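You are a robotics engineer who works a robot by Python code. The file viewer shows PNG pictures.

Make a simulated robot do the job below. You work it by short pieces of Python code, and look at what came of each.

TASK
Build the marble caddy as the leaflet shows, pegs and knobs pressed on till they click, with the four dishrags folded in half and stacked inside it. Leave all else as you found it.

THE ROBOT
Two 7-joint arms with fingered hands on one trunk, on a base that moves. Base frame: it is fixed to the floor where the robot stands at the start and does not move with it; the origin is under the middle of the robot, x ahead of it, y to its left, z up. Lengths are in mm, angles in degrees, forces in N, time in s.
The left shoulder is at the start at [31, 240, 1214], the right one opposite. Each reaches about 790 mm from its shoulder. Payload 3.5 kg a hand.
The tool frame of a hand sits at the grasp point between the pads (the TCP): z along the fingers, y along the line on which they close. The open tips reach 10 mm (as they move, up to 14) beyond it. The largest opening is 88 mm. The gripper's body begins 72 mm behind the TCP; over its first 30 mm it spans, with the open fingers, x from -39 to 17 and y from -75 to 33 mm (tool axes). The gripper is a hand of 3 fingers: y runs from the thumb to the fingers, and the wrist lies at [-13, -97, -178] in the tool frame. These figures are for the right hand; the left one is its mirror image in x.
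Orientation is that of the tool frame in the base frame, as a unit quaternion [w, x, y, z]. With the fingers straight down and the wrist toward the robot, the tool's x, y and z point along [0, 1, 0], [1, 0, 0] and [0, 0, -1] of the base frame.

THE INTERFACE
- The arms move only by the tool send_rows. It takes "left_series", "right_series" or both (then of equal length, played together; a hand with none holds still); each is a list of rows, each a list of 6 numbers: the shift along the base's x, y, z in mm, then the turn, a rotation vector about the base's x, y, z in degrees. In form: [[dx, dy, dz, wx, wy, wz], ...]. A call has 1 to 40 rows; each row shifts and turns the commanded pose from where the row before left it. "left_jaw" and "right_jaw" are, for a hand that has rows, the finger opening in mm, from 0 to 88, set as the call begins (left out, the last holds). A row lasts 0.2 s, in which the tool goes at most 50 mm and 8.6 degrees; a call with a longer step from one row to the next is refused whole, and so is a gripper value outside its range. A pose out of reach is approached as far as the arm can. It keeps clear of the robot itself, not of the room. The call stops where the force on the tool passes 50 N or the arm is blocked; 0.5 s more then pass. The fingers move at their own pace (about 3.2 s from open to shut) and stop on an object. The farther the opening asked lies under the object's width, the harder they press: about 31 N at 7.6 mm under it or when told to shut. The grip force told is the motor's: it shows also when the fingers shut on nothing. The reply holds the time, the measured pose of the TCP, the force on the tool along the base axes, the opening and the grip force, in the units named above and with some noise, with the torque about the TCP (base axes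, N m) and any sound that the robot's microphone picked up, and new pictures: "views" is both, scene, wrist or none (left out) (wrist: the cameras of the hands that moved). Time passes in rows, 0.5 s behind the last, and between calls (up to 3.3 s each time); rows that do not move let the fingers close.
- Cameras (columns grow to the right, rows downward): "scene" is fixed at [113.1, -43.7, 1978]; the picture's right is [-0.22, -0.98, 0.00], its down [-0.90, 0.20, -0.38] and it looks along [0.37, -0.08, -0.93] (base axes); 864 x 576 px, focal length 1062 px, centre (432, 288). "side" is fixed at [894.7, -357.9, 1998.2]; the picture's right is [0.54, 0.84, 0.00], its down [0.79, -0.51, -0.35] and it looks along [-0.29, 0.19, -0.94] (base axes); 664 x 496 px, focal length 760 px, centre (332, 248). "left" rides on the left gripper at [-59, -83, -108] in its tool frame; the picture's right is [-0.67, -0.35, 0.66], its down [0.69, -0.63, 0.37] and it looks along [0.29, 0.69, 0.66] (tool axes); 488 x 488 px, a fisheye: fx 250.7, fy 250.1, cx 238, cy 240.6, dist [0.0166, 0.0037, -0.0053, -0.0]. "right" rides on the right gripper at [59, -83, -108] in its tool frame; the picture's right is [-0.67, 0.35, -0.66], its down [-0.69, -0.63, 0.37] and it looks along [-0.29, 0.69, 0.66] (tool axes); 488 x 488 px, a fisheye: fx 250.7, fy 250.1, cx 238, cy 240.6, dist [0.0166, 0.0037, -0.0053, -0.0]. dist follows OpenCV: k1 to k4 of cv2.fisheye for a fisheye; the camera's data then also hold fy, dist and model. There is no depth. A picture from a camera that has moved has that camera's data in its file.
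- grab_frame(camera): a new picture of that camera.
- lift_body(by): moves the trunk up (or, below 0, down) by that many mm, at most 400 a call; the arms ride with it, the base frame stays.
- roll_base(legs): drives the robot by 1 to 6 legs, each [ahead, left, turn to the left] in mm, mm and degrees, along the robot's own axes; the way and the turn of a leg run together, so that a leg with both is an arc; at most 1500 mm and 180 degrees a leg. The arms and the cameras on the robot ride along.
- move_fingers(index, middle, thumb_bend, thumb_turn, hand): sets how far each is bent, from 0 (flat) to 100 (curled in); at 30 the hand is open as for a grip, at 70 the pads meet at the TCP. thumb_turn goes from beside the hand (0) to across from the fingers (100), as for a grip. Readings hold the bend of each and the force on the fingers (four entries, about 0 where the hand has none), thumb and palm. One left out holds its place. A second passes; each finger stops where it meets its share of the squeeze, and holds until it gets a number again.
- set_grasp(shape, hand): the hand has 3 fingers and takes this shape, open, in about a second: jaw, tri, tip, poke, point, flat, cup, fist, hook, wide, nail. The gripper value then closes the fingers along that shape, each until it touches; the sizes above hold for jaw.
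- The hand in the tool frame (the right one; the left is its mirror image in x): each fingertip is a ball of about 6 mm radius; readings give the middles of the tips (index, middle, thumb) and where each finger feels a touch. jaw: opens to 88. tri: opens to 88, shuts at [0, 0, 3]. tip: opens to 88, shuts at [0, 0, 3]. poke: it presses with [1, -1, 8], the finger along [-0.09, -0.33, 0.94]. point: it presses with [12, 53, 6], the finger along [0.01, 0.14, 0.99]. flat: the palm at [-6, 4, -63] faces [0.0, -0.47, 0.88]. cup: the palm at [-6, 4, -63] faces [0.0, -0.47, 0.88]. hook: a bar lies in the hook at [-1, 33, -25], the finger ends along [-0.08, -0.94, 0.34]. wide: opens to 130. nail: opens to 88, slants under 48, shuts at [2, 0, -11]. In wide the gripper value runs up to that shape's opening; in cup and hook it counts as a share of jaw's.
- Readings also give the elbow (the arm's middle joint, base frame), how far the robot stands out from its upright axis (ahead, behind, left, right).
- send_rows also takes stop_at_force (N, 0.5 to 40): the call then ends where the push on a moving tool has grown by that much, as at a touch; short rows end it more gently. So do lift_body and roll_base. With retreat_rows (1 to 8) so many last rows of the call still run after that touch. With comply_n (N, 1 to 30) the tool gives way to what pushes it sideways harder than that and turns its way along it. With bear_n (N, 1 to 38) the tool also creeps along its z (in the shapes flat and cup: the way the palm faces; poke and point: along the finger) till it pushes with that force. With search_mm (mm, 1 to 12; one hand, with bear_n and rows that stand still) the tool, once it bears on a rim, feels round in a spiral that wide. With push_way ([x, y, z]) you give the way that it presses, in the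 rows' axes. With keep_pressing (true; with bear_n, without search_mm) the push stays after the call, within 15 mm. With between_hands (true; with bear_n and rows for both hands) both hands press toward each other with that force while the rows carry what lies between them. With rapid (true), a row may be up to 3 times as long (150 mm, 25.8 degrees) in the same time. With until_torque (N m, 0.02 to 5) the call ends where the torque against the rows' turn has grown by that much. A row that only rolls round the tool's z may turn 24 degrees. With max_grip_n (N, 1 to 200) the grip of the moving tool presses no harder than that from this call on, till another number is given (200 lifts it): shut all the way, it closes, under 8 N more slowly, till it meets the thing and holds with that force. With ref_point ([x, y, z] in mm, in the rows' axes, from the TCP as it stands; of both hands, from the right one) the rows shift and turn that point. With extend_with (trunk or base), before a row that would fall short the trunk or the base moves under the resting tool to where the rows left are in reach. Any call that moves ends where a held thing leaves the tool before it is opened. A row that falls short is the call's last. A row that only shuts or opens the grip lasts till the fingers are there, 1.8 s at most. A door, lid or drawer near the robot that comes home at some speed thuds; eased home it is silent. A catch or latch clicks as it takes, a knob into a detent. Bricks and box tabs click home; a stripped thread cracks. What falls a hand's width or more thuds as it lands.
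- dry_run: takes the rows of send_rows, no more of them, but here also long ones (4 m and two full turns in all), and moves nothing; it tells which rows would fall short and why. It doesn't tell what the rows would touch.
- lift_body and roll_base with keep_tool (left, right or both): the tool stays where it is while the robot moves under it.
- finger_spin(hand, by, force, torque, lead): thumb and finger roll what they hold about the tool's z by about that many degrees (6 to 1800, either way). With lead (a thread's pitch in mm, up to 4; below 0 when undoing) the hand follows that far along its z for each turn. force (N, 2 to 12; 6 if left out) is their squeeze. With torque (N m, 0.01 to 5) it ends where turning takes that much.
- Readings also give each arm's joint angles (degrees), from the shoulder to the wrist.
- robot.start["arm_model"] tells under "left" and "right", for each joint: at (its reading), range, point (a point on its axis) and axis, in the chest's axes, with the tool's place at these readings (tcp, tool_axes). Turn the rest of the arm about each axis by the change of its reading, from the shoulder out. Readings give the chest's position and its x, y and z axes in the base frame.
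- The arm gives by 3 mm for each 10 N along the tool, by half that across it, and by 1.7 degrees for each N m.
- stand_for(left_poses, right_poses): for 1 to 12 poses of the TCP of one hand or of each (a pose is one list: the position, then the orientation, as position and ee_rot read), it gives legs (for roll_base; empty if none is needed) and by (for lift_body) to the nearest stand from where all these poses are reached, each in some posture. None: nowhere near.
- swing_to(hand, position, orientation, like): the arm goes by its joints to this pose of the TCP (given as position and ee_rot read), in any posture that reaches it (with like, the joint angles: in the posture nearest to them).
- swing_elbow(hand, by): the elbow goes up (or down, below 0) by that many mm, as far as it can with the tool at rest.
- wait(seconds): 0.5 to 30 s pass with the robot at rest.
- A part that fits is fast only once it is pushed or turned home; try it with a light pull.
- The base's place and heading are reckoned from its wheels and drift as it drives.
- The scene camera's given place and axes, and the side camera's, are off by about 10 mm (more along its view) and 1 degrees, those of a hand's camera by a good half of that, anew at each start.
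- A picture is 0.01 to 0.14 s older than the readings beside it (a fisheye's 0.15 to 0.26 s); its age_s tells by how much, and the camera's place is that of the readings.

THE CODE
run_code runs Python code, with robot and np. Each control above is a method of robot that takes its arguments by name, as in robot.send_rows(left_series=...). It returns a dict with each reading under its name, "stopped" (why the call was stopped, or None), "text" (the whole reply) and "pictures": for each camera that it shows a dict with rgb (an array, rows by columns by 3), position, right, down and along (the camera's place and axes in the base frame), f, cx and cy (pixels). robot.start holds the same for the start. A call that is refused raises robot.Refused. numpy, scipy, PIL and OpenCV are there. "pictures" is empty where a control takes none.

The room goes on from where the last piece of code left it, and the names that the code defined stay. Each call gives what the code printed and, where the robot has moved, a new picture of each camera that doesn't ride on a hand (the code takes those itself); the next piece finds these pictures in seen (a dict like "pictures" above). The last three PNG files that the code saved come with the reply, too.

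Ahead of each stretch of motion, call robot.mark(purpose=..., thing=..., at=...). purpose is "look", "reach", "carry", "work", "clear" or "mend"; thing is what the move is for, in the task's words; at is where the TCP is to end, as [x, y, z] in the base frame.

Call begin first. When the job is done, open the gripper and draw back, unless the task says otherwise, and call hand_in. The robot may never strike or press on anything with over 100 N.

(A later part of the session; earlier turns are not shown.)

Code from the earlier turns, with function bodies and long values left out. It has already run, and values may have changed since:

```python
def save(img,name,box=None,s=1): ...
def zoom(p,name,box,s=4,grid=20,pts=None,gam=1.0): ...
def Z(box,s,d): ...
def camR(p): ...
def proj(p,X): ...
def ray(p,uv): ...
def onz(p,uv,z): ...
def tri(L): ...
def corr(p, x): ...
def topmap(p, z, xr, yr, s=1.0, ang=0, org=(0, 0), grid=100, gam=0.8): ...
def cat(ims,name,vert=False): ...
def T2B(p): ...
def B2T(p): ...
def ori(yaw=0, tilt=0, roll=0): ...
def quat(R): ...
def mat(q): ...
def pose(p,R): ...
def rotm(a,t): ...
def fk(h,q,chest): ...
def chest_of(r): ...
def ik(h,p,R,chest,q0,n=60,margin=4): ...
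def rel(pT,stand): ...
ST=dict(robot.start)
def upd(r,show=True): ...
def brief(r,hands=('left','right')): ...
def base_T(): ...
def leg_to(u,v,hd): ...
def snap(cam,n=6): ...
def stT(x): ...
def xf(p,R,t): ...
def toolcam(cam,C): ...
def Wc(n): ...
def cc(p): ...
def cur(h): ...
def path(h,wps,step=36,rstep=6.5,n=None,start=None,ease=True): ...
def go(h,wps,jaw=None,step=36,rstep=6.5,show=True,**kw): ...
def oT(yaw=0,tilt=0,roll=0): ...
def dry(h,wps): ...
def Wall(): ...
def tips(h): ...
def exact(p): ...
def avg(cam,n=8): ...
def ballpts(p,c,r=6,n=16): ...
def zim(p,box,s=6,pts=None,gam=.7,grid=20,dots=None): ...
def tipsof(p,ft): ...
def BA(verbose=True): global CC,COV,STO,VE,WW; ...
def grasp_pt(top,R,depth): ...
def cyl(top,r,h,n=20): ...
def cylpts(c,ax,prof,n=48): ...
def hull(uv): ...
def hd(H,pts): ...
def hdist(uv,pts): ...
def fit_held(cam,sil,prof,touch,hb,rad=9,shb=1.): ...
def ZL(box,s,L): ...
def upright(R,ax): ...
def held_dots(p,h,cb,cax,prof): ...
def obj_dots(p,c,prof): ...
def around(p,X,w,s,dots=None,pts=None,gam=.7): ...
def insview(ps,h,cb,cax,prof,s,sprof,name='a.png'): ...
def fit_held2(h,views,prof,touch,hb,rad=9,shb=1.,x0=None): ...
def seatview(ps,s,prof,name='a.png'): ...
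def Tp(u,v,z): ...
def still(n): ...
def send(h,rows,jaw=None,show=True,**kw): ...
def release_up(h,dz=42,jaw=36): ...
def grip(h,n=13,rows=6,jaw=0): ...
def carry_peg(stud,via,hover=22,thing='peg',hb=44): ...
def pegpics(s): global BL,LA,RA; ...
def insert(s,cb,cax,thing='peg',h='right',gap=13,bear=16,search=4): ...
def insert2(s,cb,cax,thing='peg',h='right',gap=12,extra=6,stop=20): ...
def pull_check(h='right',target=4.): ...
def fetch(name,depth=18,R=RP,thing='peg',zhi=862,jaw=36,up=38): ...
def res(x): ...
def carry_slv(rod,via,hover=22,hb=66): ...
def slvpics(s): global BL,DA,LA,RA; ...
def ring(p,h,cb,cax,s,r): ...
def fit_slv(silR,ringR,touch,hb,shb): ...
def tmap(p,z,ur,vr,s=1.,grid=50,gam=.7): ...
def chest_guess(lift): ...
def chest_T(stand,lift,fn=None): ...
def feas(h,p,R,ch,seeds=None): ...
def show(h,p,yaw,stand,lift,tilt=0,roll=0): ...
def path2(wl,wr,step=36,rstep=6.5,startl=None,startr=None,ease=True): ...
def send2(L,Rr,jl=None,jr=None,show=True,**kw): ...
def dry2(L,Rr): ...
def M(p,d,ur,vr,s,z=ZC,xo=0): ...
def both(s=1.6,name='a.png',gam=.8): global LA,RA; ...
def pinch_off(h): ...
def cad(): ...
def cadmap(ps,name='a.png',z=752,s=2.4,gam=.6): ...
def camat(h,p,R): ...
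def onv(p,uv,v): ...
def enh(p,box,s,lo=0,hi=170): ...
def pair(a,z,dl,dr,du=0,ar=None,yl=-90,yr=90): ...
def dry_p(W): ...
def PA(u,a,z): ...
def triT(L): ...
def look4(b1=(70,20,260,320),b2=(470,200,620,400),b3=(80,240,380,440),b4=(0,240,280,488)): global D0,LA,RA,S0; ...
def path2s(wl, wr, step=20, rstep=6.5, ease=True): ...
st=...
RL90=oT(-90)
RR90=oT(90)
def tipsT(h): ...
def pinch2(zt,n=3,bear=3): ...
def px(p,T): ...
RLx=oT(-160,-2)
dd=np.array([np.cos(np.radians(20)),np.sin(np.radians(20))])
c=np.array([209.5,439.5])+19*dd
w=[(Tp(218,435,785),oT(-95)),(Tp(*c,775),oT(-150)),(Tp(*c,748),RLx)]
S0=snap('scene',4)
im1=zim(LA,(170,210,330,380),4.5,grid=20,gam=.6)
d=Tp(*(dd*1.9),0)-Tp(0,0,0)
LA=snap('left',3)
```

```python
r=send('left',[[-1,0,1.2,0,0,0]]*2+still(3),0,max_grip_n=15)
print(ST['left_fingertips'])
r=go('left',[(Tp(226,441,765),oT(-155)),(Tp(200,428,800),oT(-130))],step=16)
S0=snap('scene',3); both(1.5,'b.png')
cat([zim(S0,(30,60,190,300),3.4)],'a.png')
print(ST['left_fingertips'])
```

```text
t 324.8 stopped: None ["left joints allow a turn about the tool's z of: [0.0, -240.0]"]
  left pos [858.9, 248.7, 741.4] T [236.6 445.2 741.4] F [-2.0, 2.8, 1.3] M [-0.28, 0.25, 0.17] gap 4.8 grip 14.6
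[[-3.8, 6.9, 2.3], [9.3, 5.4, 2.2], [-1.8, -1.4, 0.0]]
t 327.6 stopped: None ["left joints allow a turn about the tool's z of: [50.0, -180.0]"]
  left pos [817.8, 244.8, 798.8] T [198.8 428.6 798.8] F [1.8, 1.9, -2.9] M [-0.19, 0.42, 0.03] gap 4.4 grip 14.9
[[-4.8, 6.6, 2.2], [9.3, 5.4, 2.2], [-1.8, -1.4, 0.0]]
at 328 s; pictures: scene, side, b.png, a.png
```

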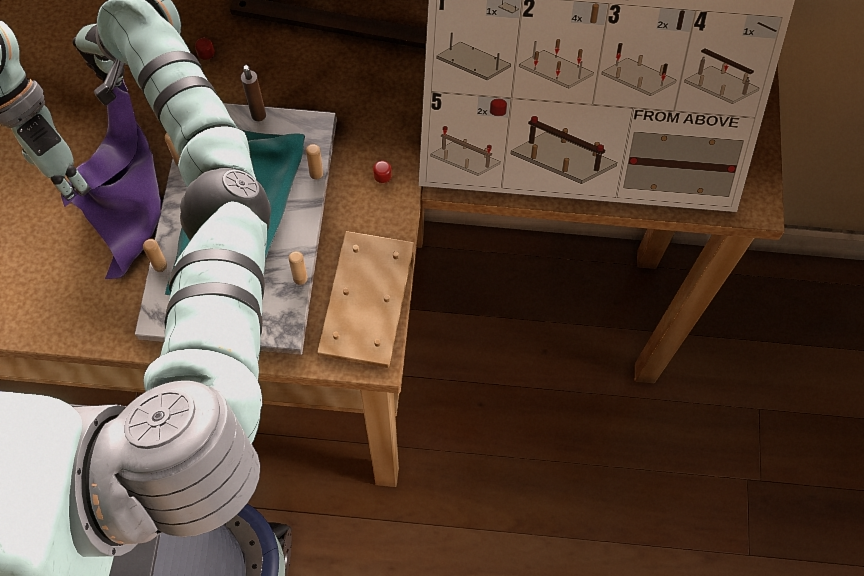

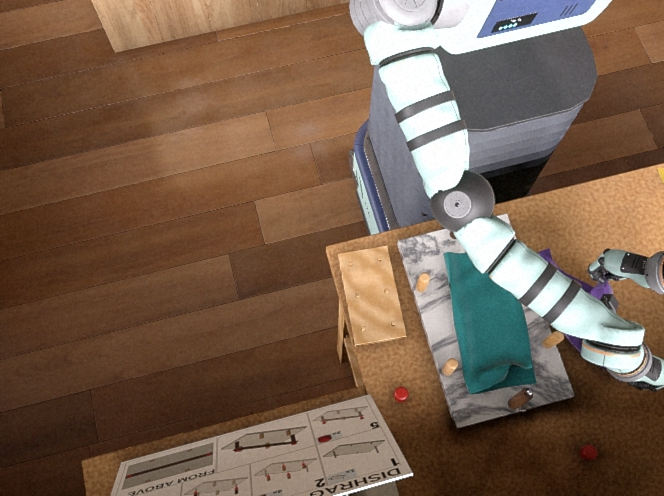

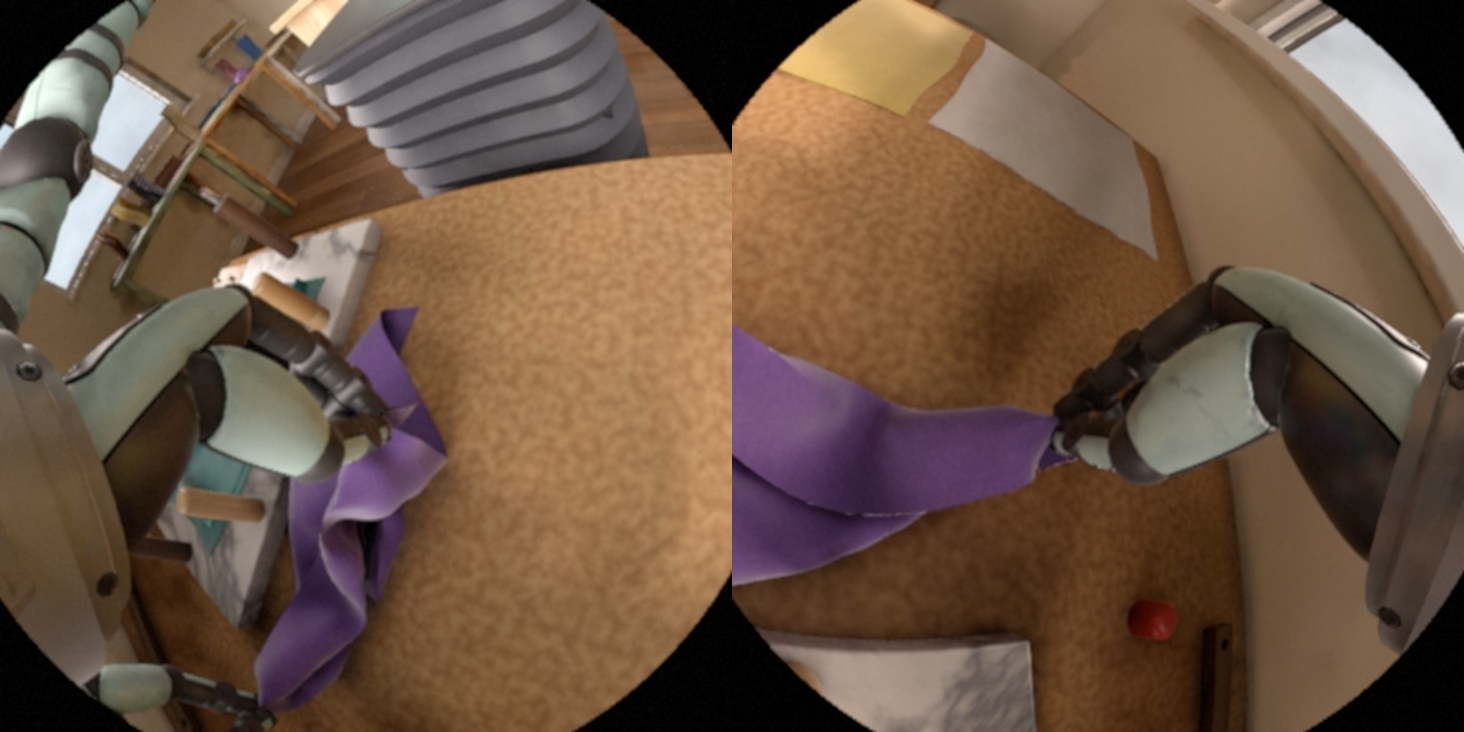

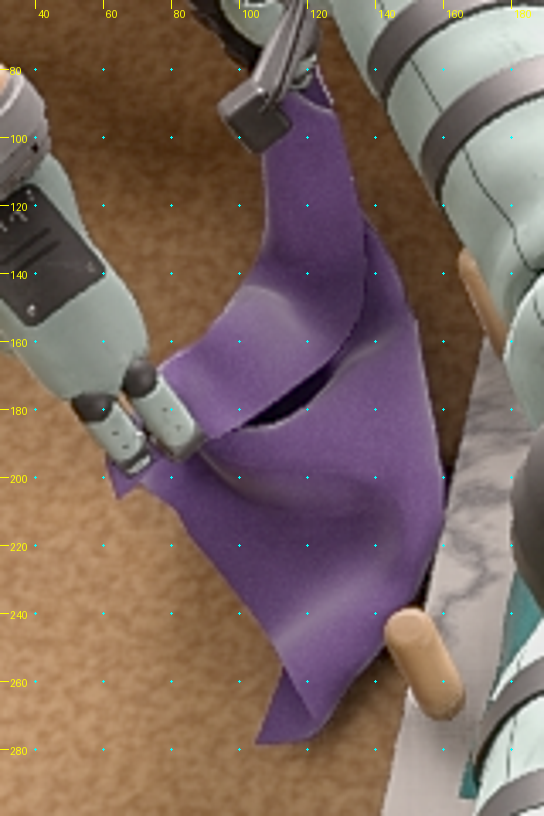

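```python
wl=[(Tp(140,415,880),oT(-110)),(Tp(100,400,1000),oT(-94)),(Tp(93,380,1052),RL90)]
wr=[(Tp(338,405,880),oT(72)),(Tp(308,398,1000),oT(86)),(Tp(303,380,1052),RR90)]
L,Rr=path2s(wl,wr,step=24); print(len(L),dry2(L,Rr))
robot.mark(purpose='carry',thing='purple dishrag',at=wl[-1][0].round().tolist())
r=send2(L,Rr)
```

```text
15 ['every row is in reach', 'left fingertips at the last pose, as now bent (base frame): [[695.0, 226.0, 1050.0], [709.0, 224.0, 1050.0], [702.0, 234.0, 1052.0]]']
t 331.6 stopped: None ["left joints allow a turn about the tool's z of: [50.0, -150.0]", "right joints allow a turn about the tool's z of: [160.0, -20.0]"]
  left pos [701.9, 232.0, 1052.0] T [  92.8  380.  1052. ] F [0.2, 2.0, -1.1] M [-0.22, 0.12, -0.06] gap 4.4 grip 15.1
  right pos [900.9, 165.9, 1052.0] T [ 302.5  379.8 1052. ] F [0.6, -0.6, -1.2] M [0.12, 0.16, -0.19] gap 0.0 grip 14.6
  elbows [  71.  745. 1132.] [ 101.  122. 1118.] q [90.3, 48.9, -47.8, 118.4, 125.6, -85.8, 25.2] [93.7, 28.3, -38.6, 59.1, 128.0, -107.6, -6.7]
at 332 s; pictures: scene, side
```

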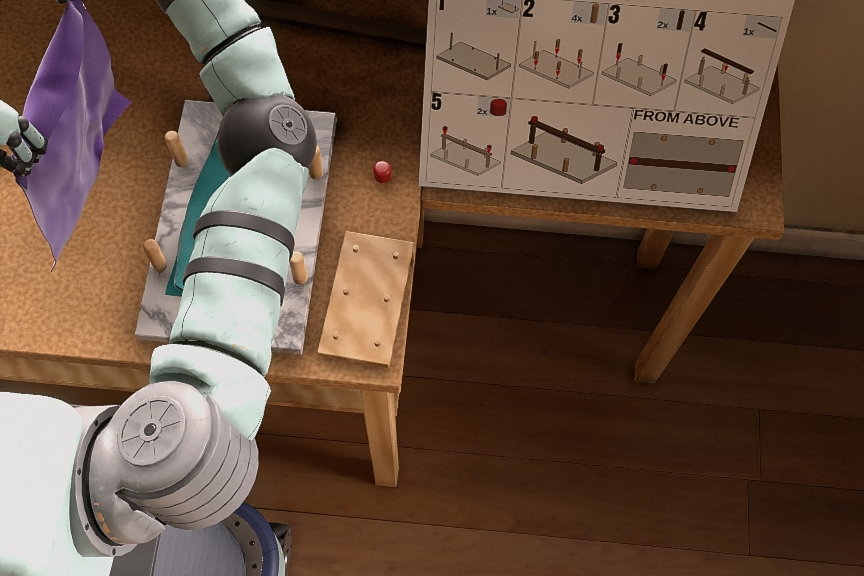

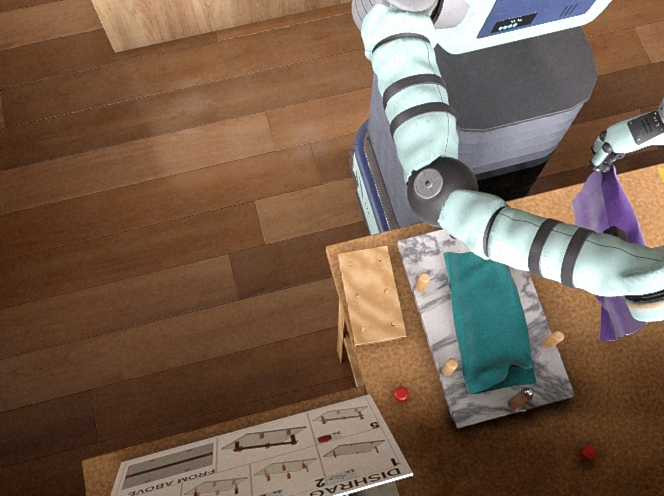

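```python
S0=snap('scene',2); D0=snap('side',2); both(1.5,'b.png')
cat([zim(S0,(0,0,200,330),2.5,grid=20),zim(D0,(480,150,664,420),3)],'a.png'); print(ST['left_fingertips'],ST['right_fingertips'])
```

```text
[[-5.4, 6.0, 1.7], [9.3, 5.4, 2.2], [-1.8, -1.4, 0.0]] [[4.6, -0.3, 3.4], [-9.7, -2.9, 1.2], [0.4, -8.4, 2.0]]
at 334 s; pictures: b.png, a.png
```

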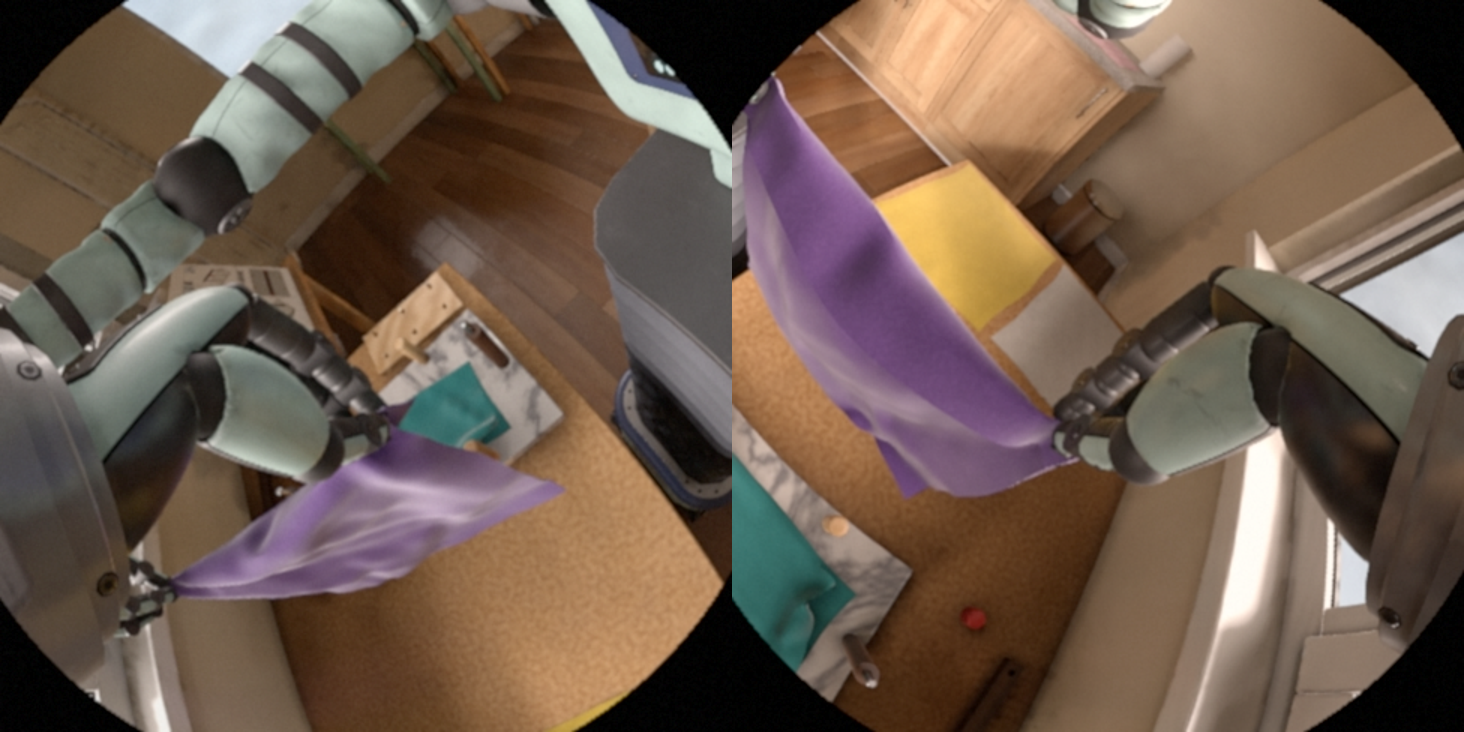

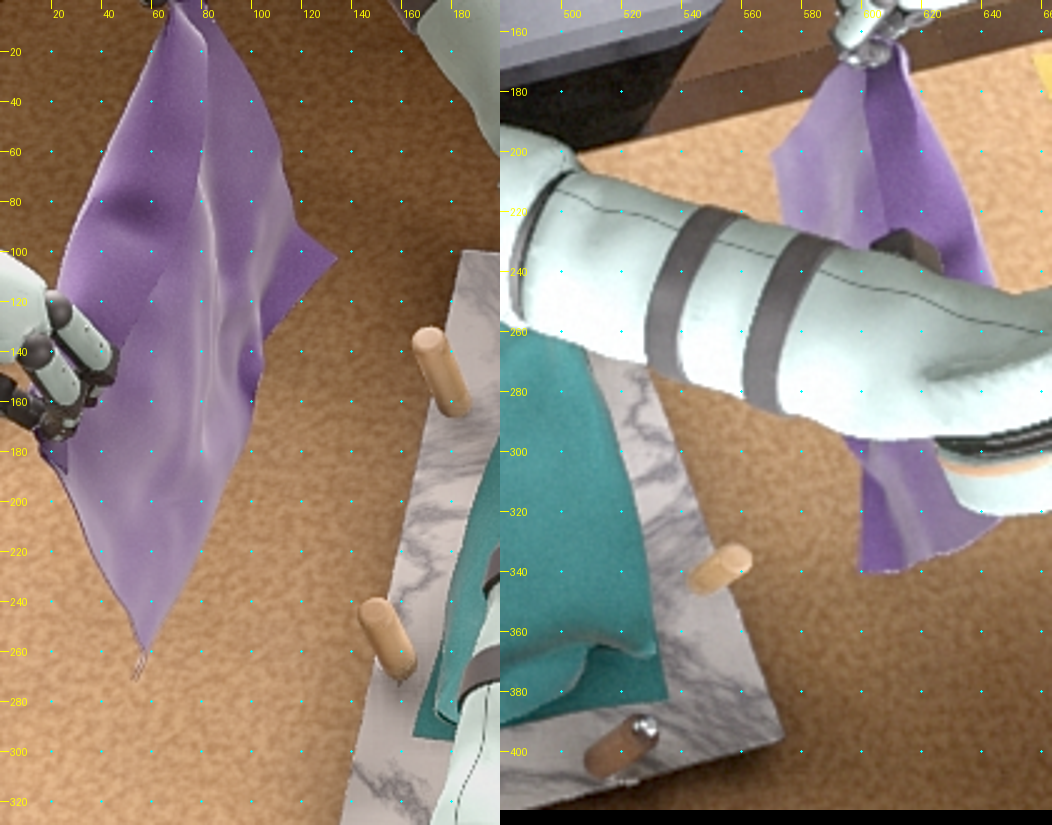

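```python
S0=snap('scene',2); D0=snap('side',2); RA=snap('right',2); LA=snap('left',2)
cat([zim(S0,(25,215,95,285),8,grid=10),zim(LA,(300,285,390,365),7,grid=10),zim(RA,(60,260,150,345),6,grid=10)],'a.png')
print('near',triT([(S0,(53.5,271)),(LA,(377,326))]))
print('far',triT([(S0,(134,103)),(RA,(115,332)),(D0,(599.5,340.5))]))
for z in (825,835): print(z,[B2T(onz(cc(S0),uv,z))[:2].round().tolist() for uv in [(60,258),(80,218),(97,180),(105,140)]],[B2T(onz(cc(LA),uv,z))[:2].round().tolist() for uv in [(350,340),(320,355),(290,368),(265,384)]])
```

```text
near (array([ 69.7, 406. , 831. ]), [[-0.1, 0.2], [-0.2, 0.0]])
far (array([304.5, 359. , 834.6]), [[-3.0, -0.8], [-1.6, 0.8], [-0.7, 0.9]])
825 [[90.0, 404.0], [144.0, 392.0], [197.0, 382.0], [253.0, 384.0]] [[110.0, 397.0], [156.0, 390.0], [206.0, 381.0], [257.0, 382.0]]
835 [[85.0, 400.0], [139.0, 388.0], [192.0, 378.0], [248.0, 380.0]] [[107.0, 399.0], [153.0, 392.0], [201.0, 384.0], [251.0, 384.0]]
at 334 s; pictures: a.png
```

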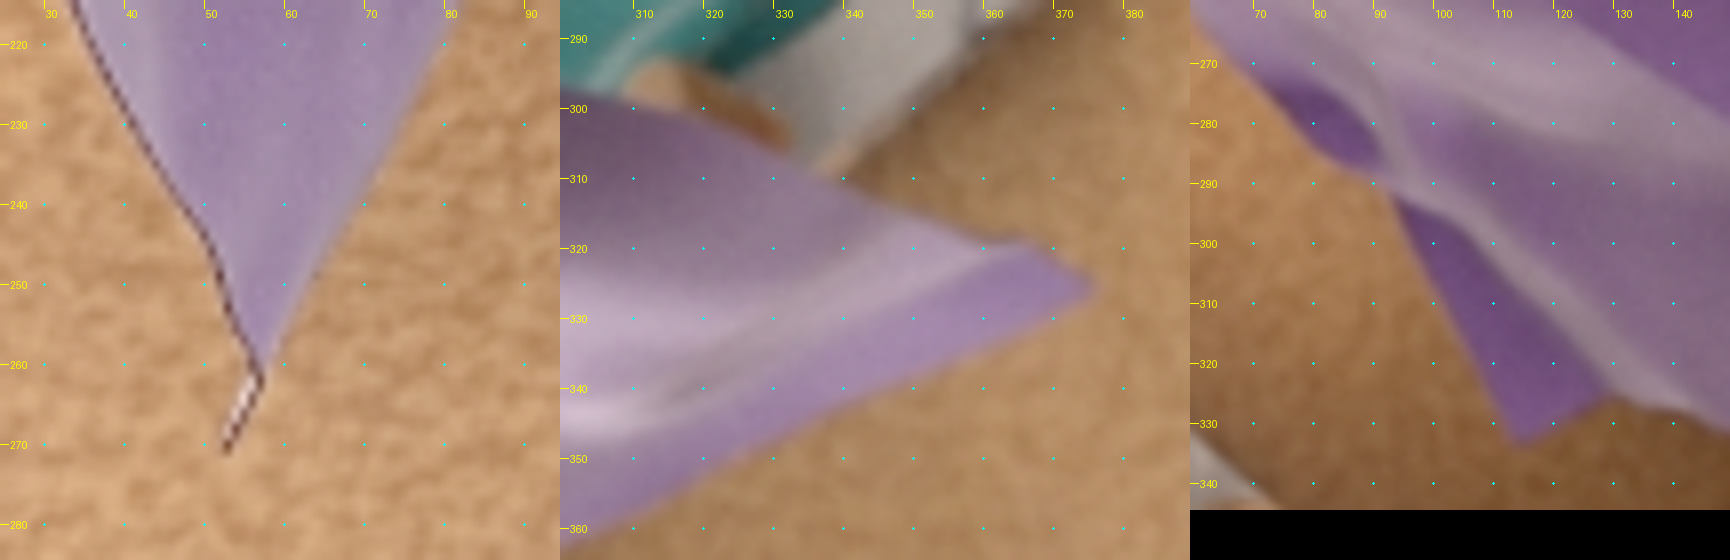

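```python
wl=[(Tp(98,300,1054),RL90),(Tp(103,195,1040),RL90),(Tp(103,146,1000),RL90),(Tp(103,138,981),RL90)]
wr=[(Tp(307,300,1054),RR90),(Tp(312,198,1040),RR90),(Tp(312,153,1000),RR90),(Tp(312,146,981),RR90)]
L,Rr=path2s(wl,wr,step=18); print(len(L),dry2(L,Rr))
robot.mark(purpose='carry',thing='purple dishrag',at=wl[-1][0].round().tolist())
r=send2(L,Rr)
```

```text
18 ['every row is in reach', 'left fingertips at the last pose, as now bent (base frame): [[629.0, -6.0, 979.0], [643.0, -9.0, 979.0], [636.0, 1.0, 981.0]]']
t 338.7 stopped: None ["left joints allow a turn about the tool's z of: [40.0, -60.0]", "right joints allow a turn about the tool's z of: [160.0, -30.0]"]
  left pos [636.4, -1.6, 980.8] T [103.9 137.7 980.8] F [-0.2, 2.4, -0.5] M [-0.29, 0.07, -0.02] gap 4.4 grip 14.9
  right pos [836.8, -57.9, 981.0] T [311.9 147.2 981. ] F [0.1, -0.5, 0.1] M [-0.02, -0.01, -0.07] gap 0.0 grip 15.5
  elbows [  84.  517. 1107.] [  54.  -10. 1072.] q [100.1, 5.8, -60.7, 77.6, 104.5, -76.2, 21.3] [75.3, 50.0, -30.5, 62.7, 139.2, -118.4, -23.0]
at 339 s; pictures: scene, side
```

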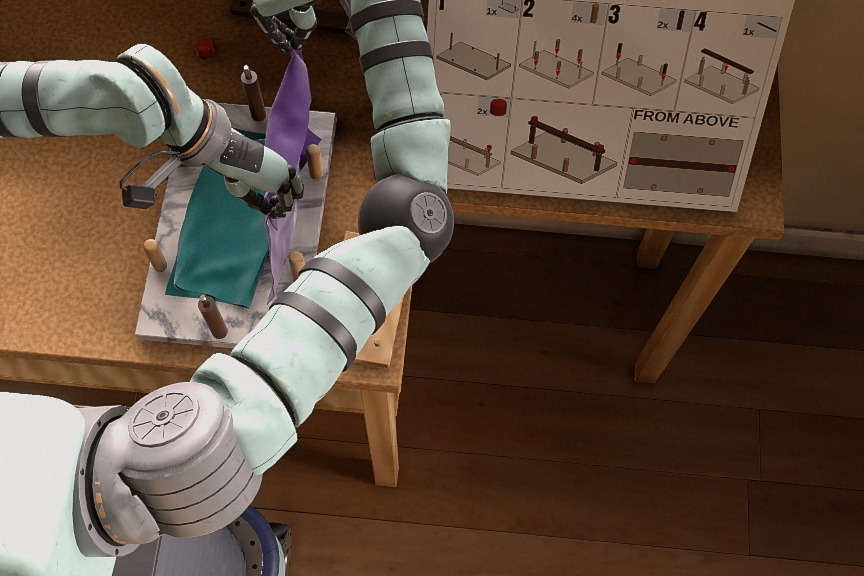

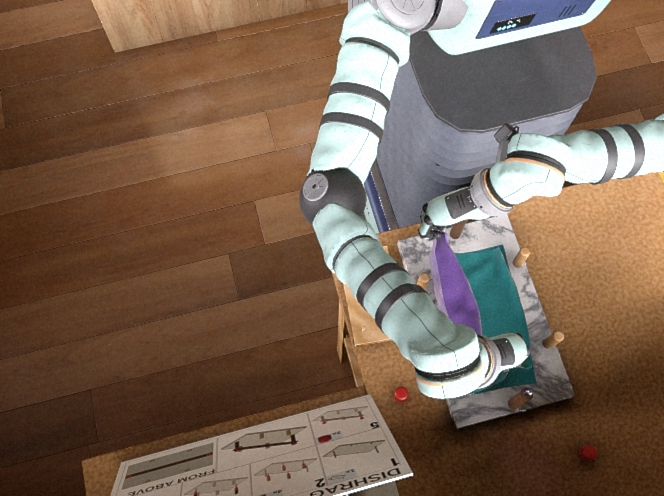

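```python
look4(b1=(210,160,350,340),b2=(380,180,580,440),b3=(200,270,440,440),b4=(0,130,200,380)); print(ST['left_fingertips'],ST['right_fingertips'])
```

```text
[[-5.4, 6.0, 1.7], [9.3, 5.4, 2.2], [-1.8, -1.4, 0.0]] [[4.6, -0.3, 3.4], [-9.7, -2.9, 1.2], [0.4, -8.4, 2.0]]
at 339 s; pictures: a.png, b.png
```

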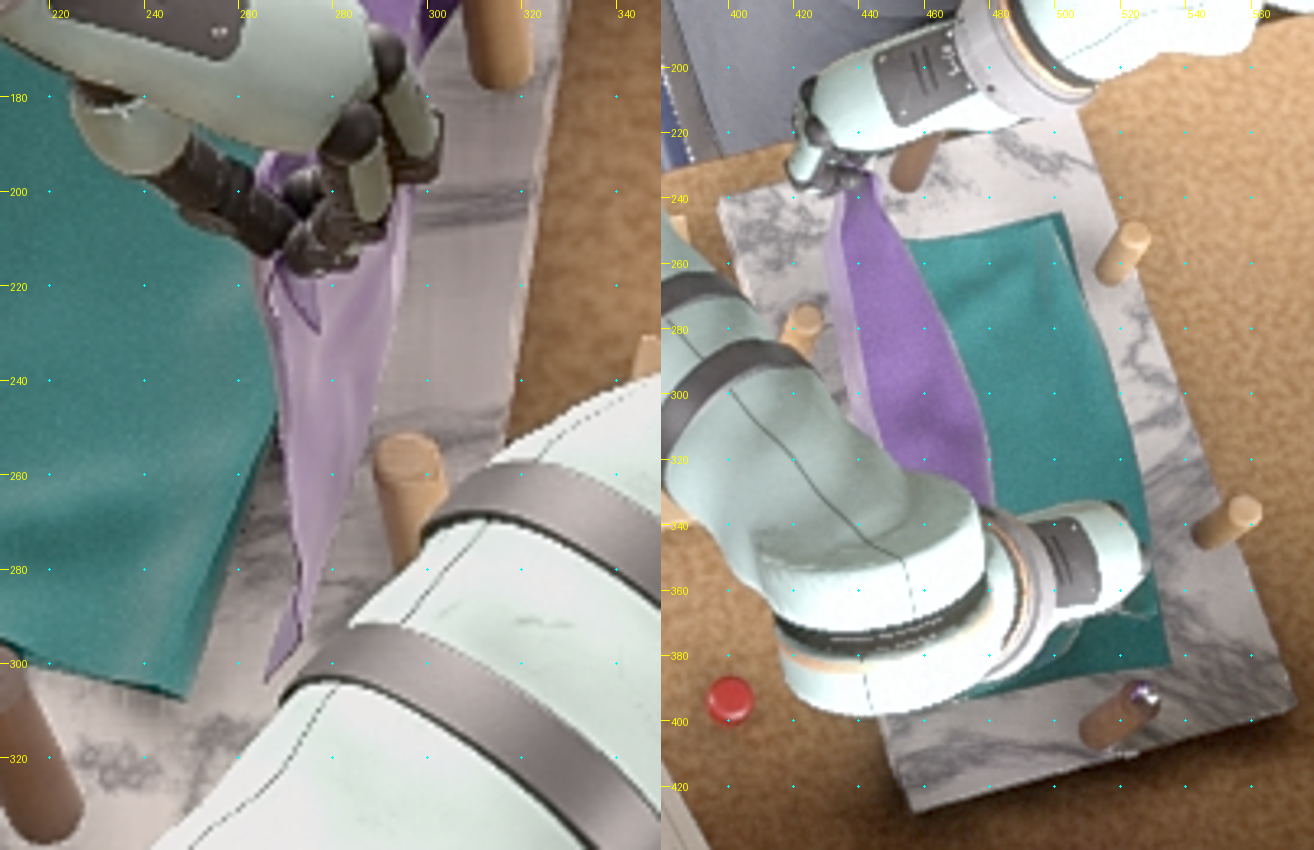

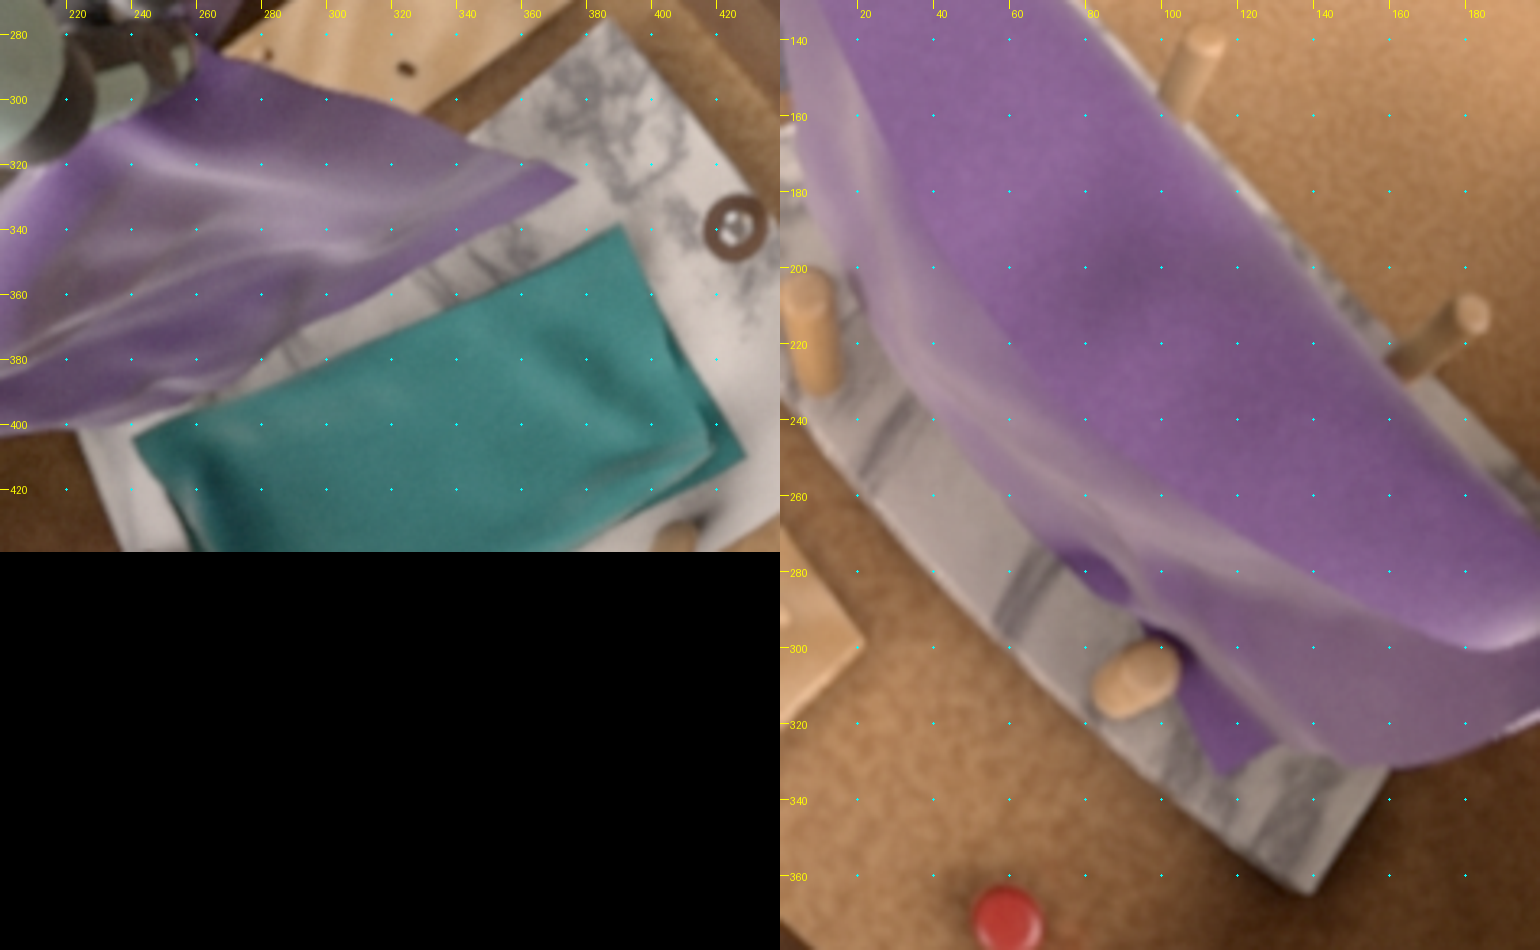

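```python
print('near',triT([(S0,(265.5,304.5)),(LA,(377,325.5))]))
wl=[(Tp(103,152,975),RL90),(Tp(103,185,973.5),RL90),(Tp(103,212,969),RL90)]
wr=[(Tp(312,154,976),RR90),(Tp(312,172,974),RR90),(Tp(311.5,190,969),RR90)]
L,Rr=path2s(wl,wr,step=12); print(len(L))
robot.mark(purpose='work',thing='purple dishrag',at=Tp(103,285,862).round().tolist())
r=send2(L,Rr)
look4(b1=(170,160,310,340),b2=(380,180,580,440),b3=(200,240,440,440),b4=(0,130,200,380))
```

```text
near (array([ 78.6, 165. , 759.8]), [[0.7, -0.8], [1.0, -0.0]])
8
t 341.0 stopped: None ["left joints allow a turn about the tool's z of: [80.0, -90.0]", "right joints allow a turn about the tool's z of: [190.0, -40.0]"]
  left pos [658.3, 69.5, 969.2] T [102.4 212.1 969.2] F [-1.0, 0.1, -1.6] M [-0.14, -0.13, 0.03] gap 4.4 grip 14.7
  right pos [850.3, -17.6, 969.1] T [312.  189.7 969.1] F [1.0, 0.0, -0.7] M [0.09, 0.12, -0.09] gap 0.0 grip 15.2
  elbows [  99.  592. 1095.] [  62.    6. 1061.] q [94.1, 19.1, -61.6, 95.8, 103.3, -76.6, 25.9] [75.1, 46.2, -31.5, 65.5, 134.5, -113.7, -21.3]
at 341 s; pictures: scene, side, a.png, b.png
```

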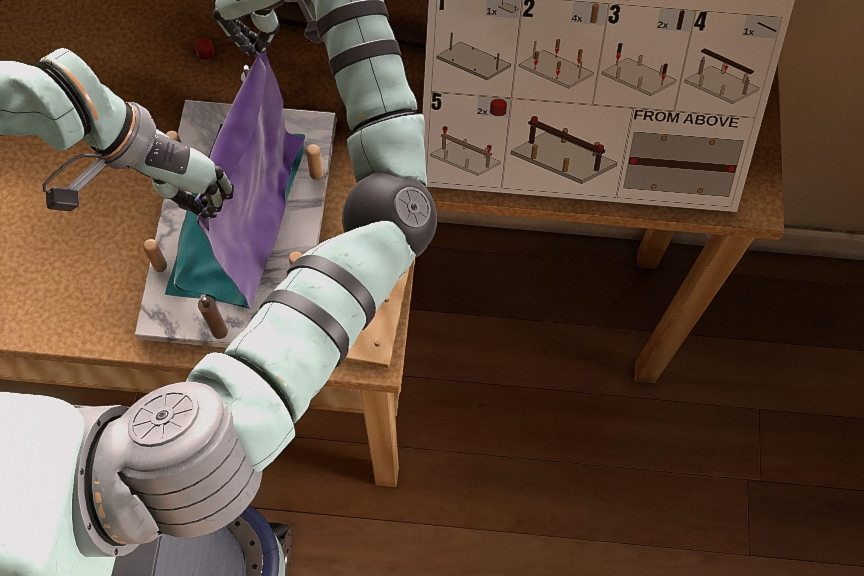

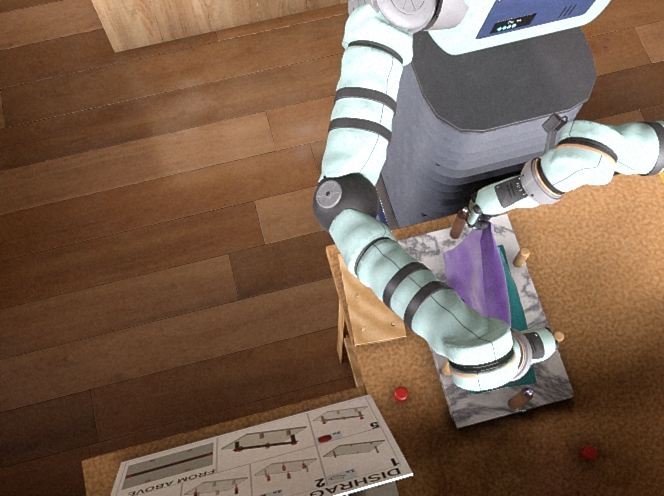

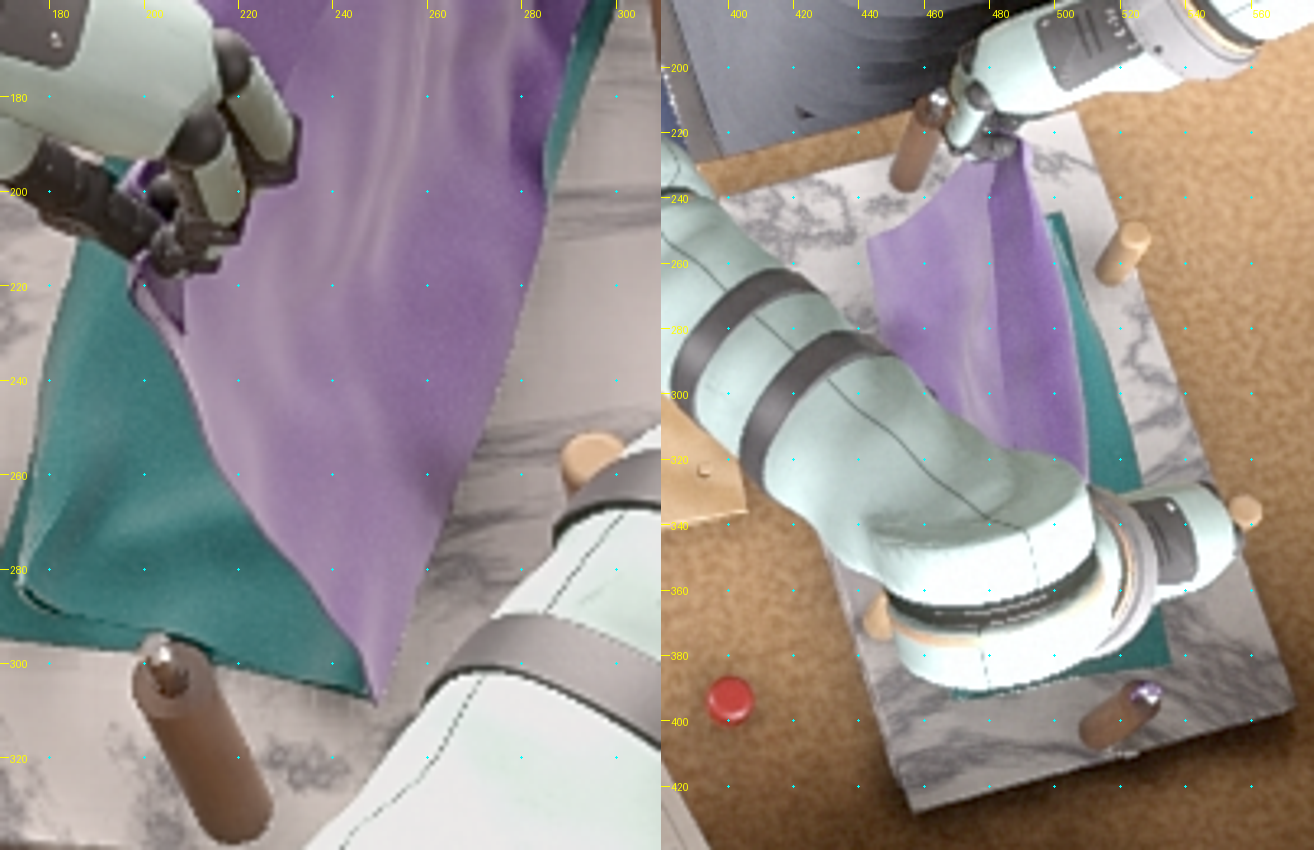

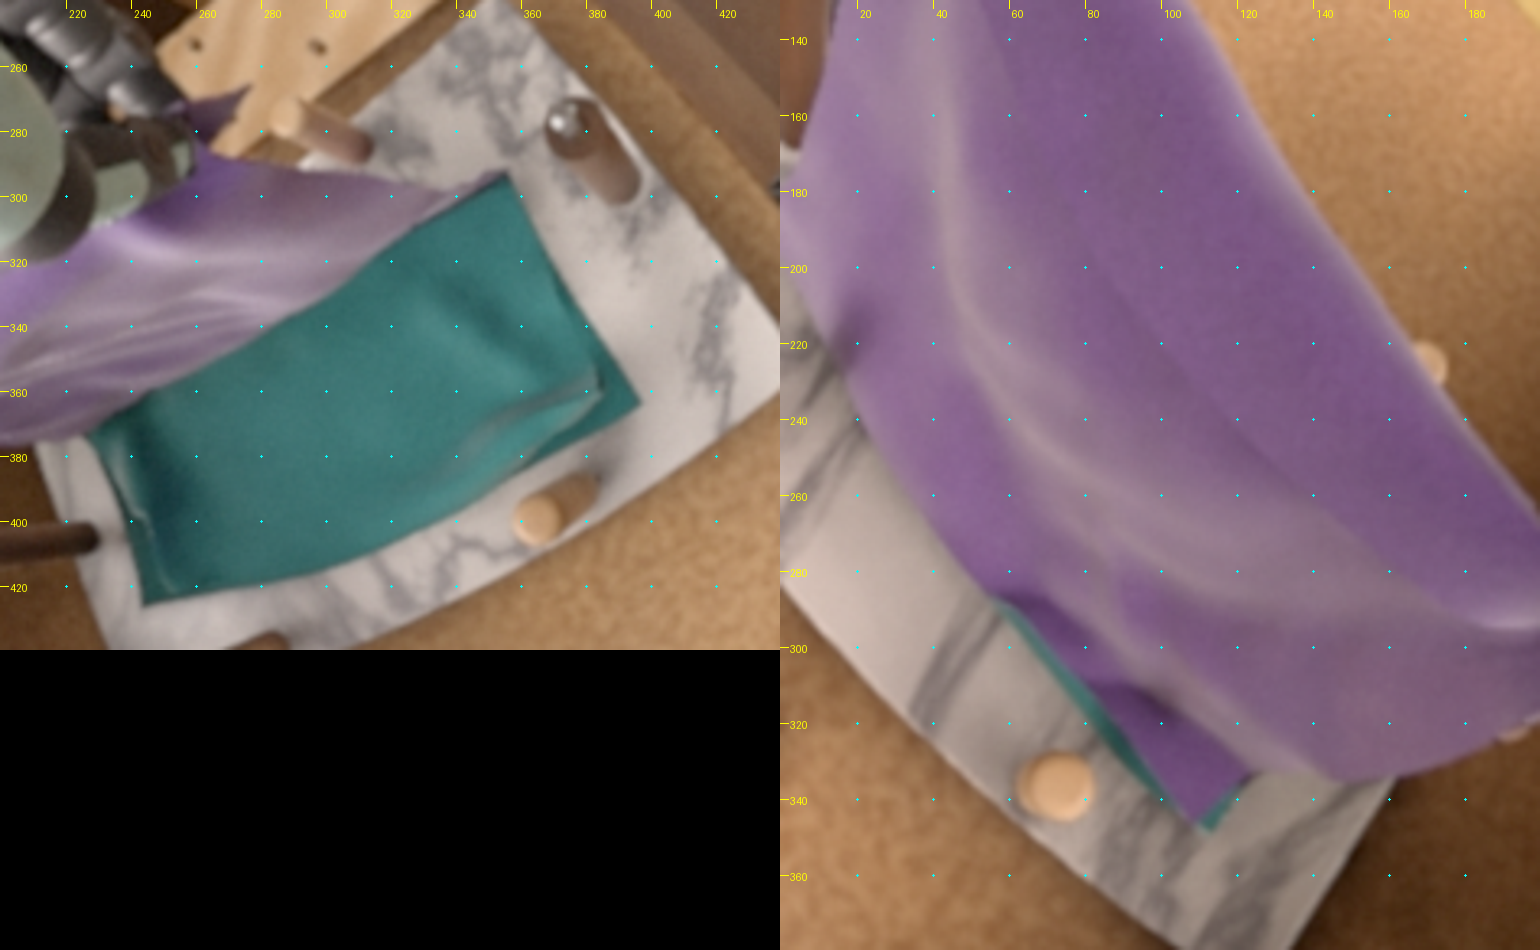

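```python
wl=[(Tp(102,233,957),RL90),(Tp(102,256,925),RL90),(Tp(102,287,866),RL90)]
wr=[(Tp(311,207,956),RR90),(Tp(311,231,923),RR90),(Tp(311,264,862),RR90)]
L,Rr=path2s(wl,wr,step=14); print(len(L))
r=send2(L,Rr)
S0=snap('scene',3); D0=snap('side',3); both(1.5,'b.png')
cadmap([S0,D0,LA],'a.png',s=2.2,z=760)
```

```text
12
t 344.4 stopped: None ["left joints allow a turn about the tool's z of: [110.0, -100.0]", "right joints allow a turn about the tool's z of: [150.0, -40.0]"]
  left pos [682.0, 141.2, 866.1] T [102.4 287.6 866.1] F [0.9, 1.2, -1.3] M [-0.19, 0.22, -0.09] gap 4.4 grip 15.5
  right pos [872.6, 54.0, 862.0] T [310.7 264.6 862. ] F [1.0, -0.4, -0.7] M [0.04, 0.21, 0.09] gap 0.0 grip 14.8
  elbows [  77.  669. 1017.] [  60.   49. 1000.] q [76.3, 28.6, -64.8, 106.4, 92.7, -71.5, 18.1] [67.5, 34.3, -33.4, 64.7, 117.1, -99.3, -28.4]
at 344 s; pictures: scene, side, b.png, a.png
```

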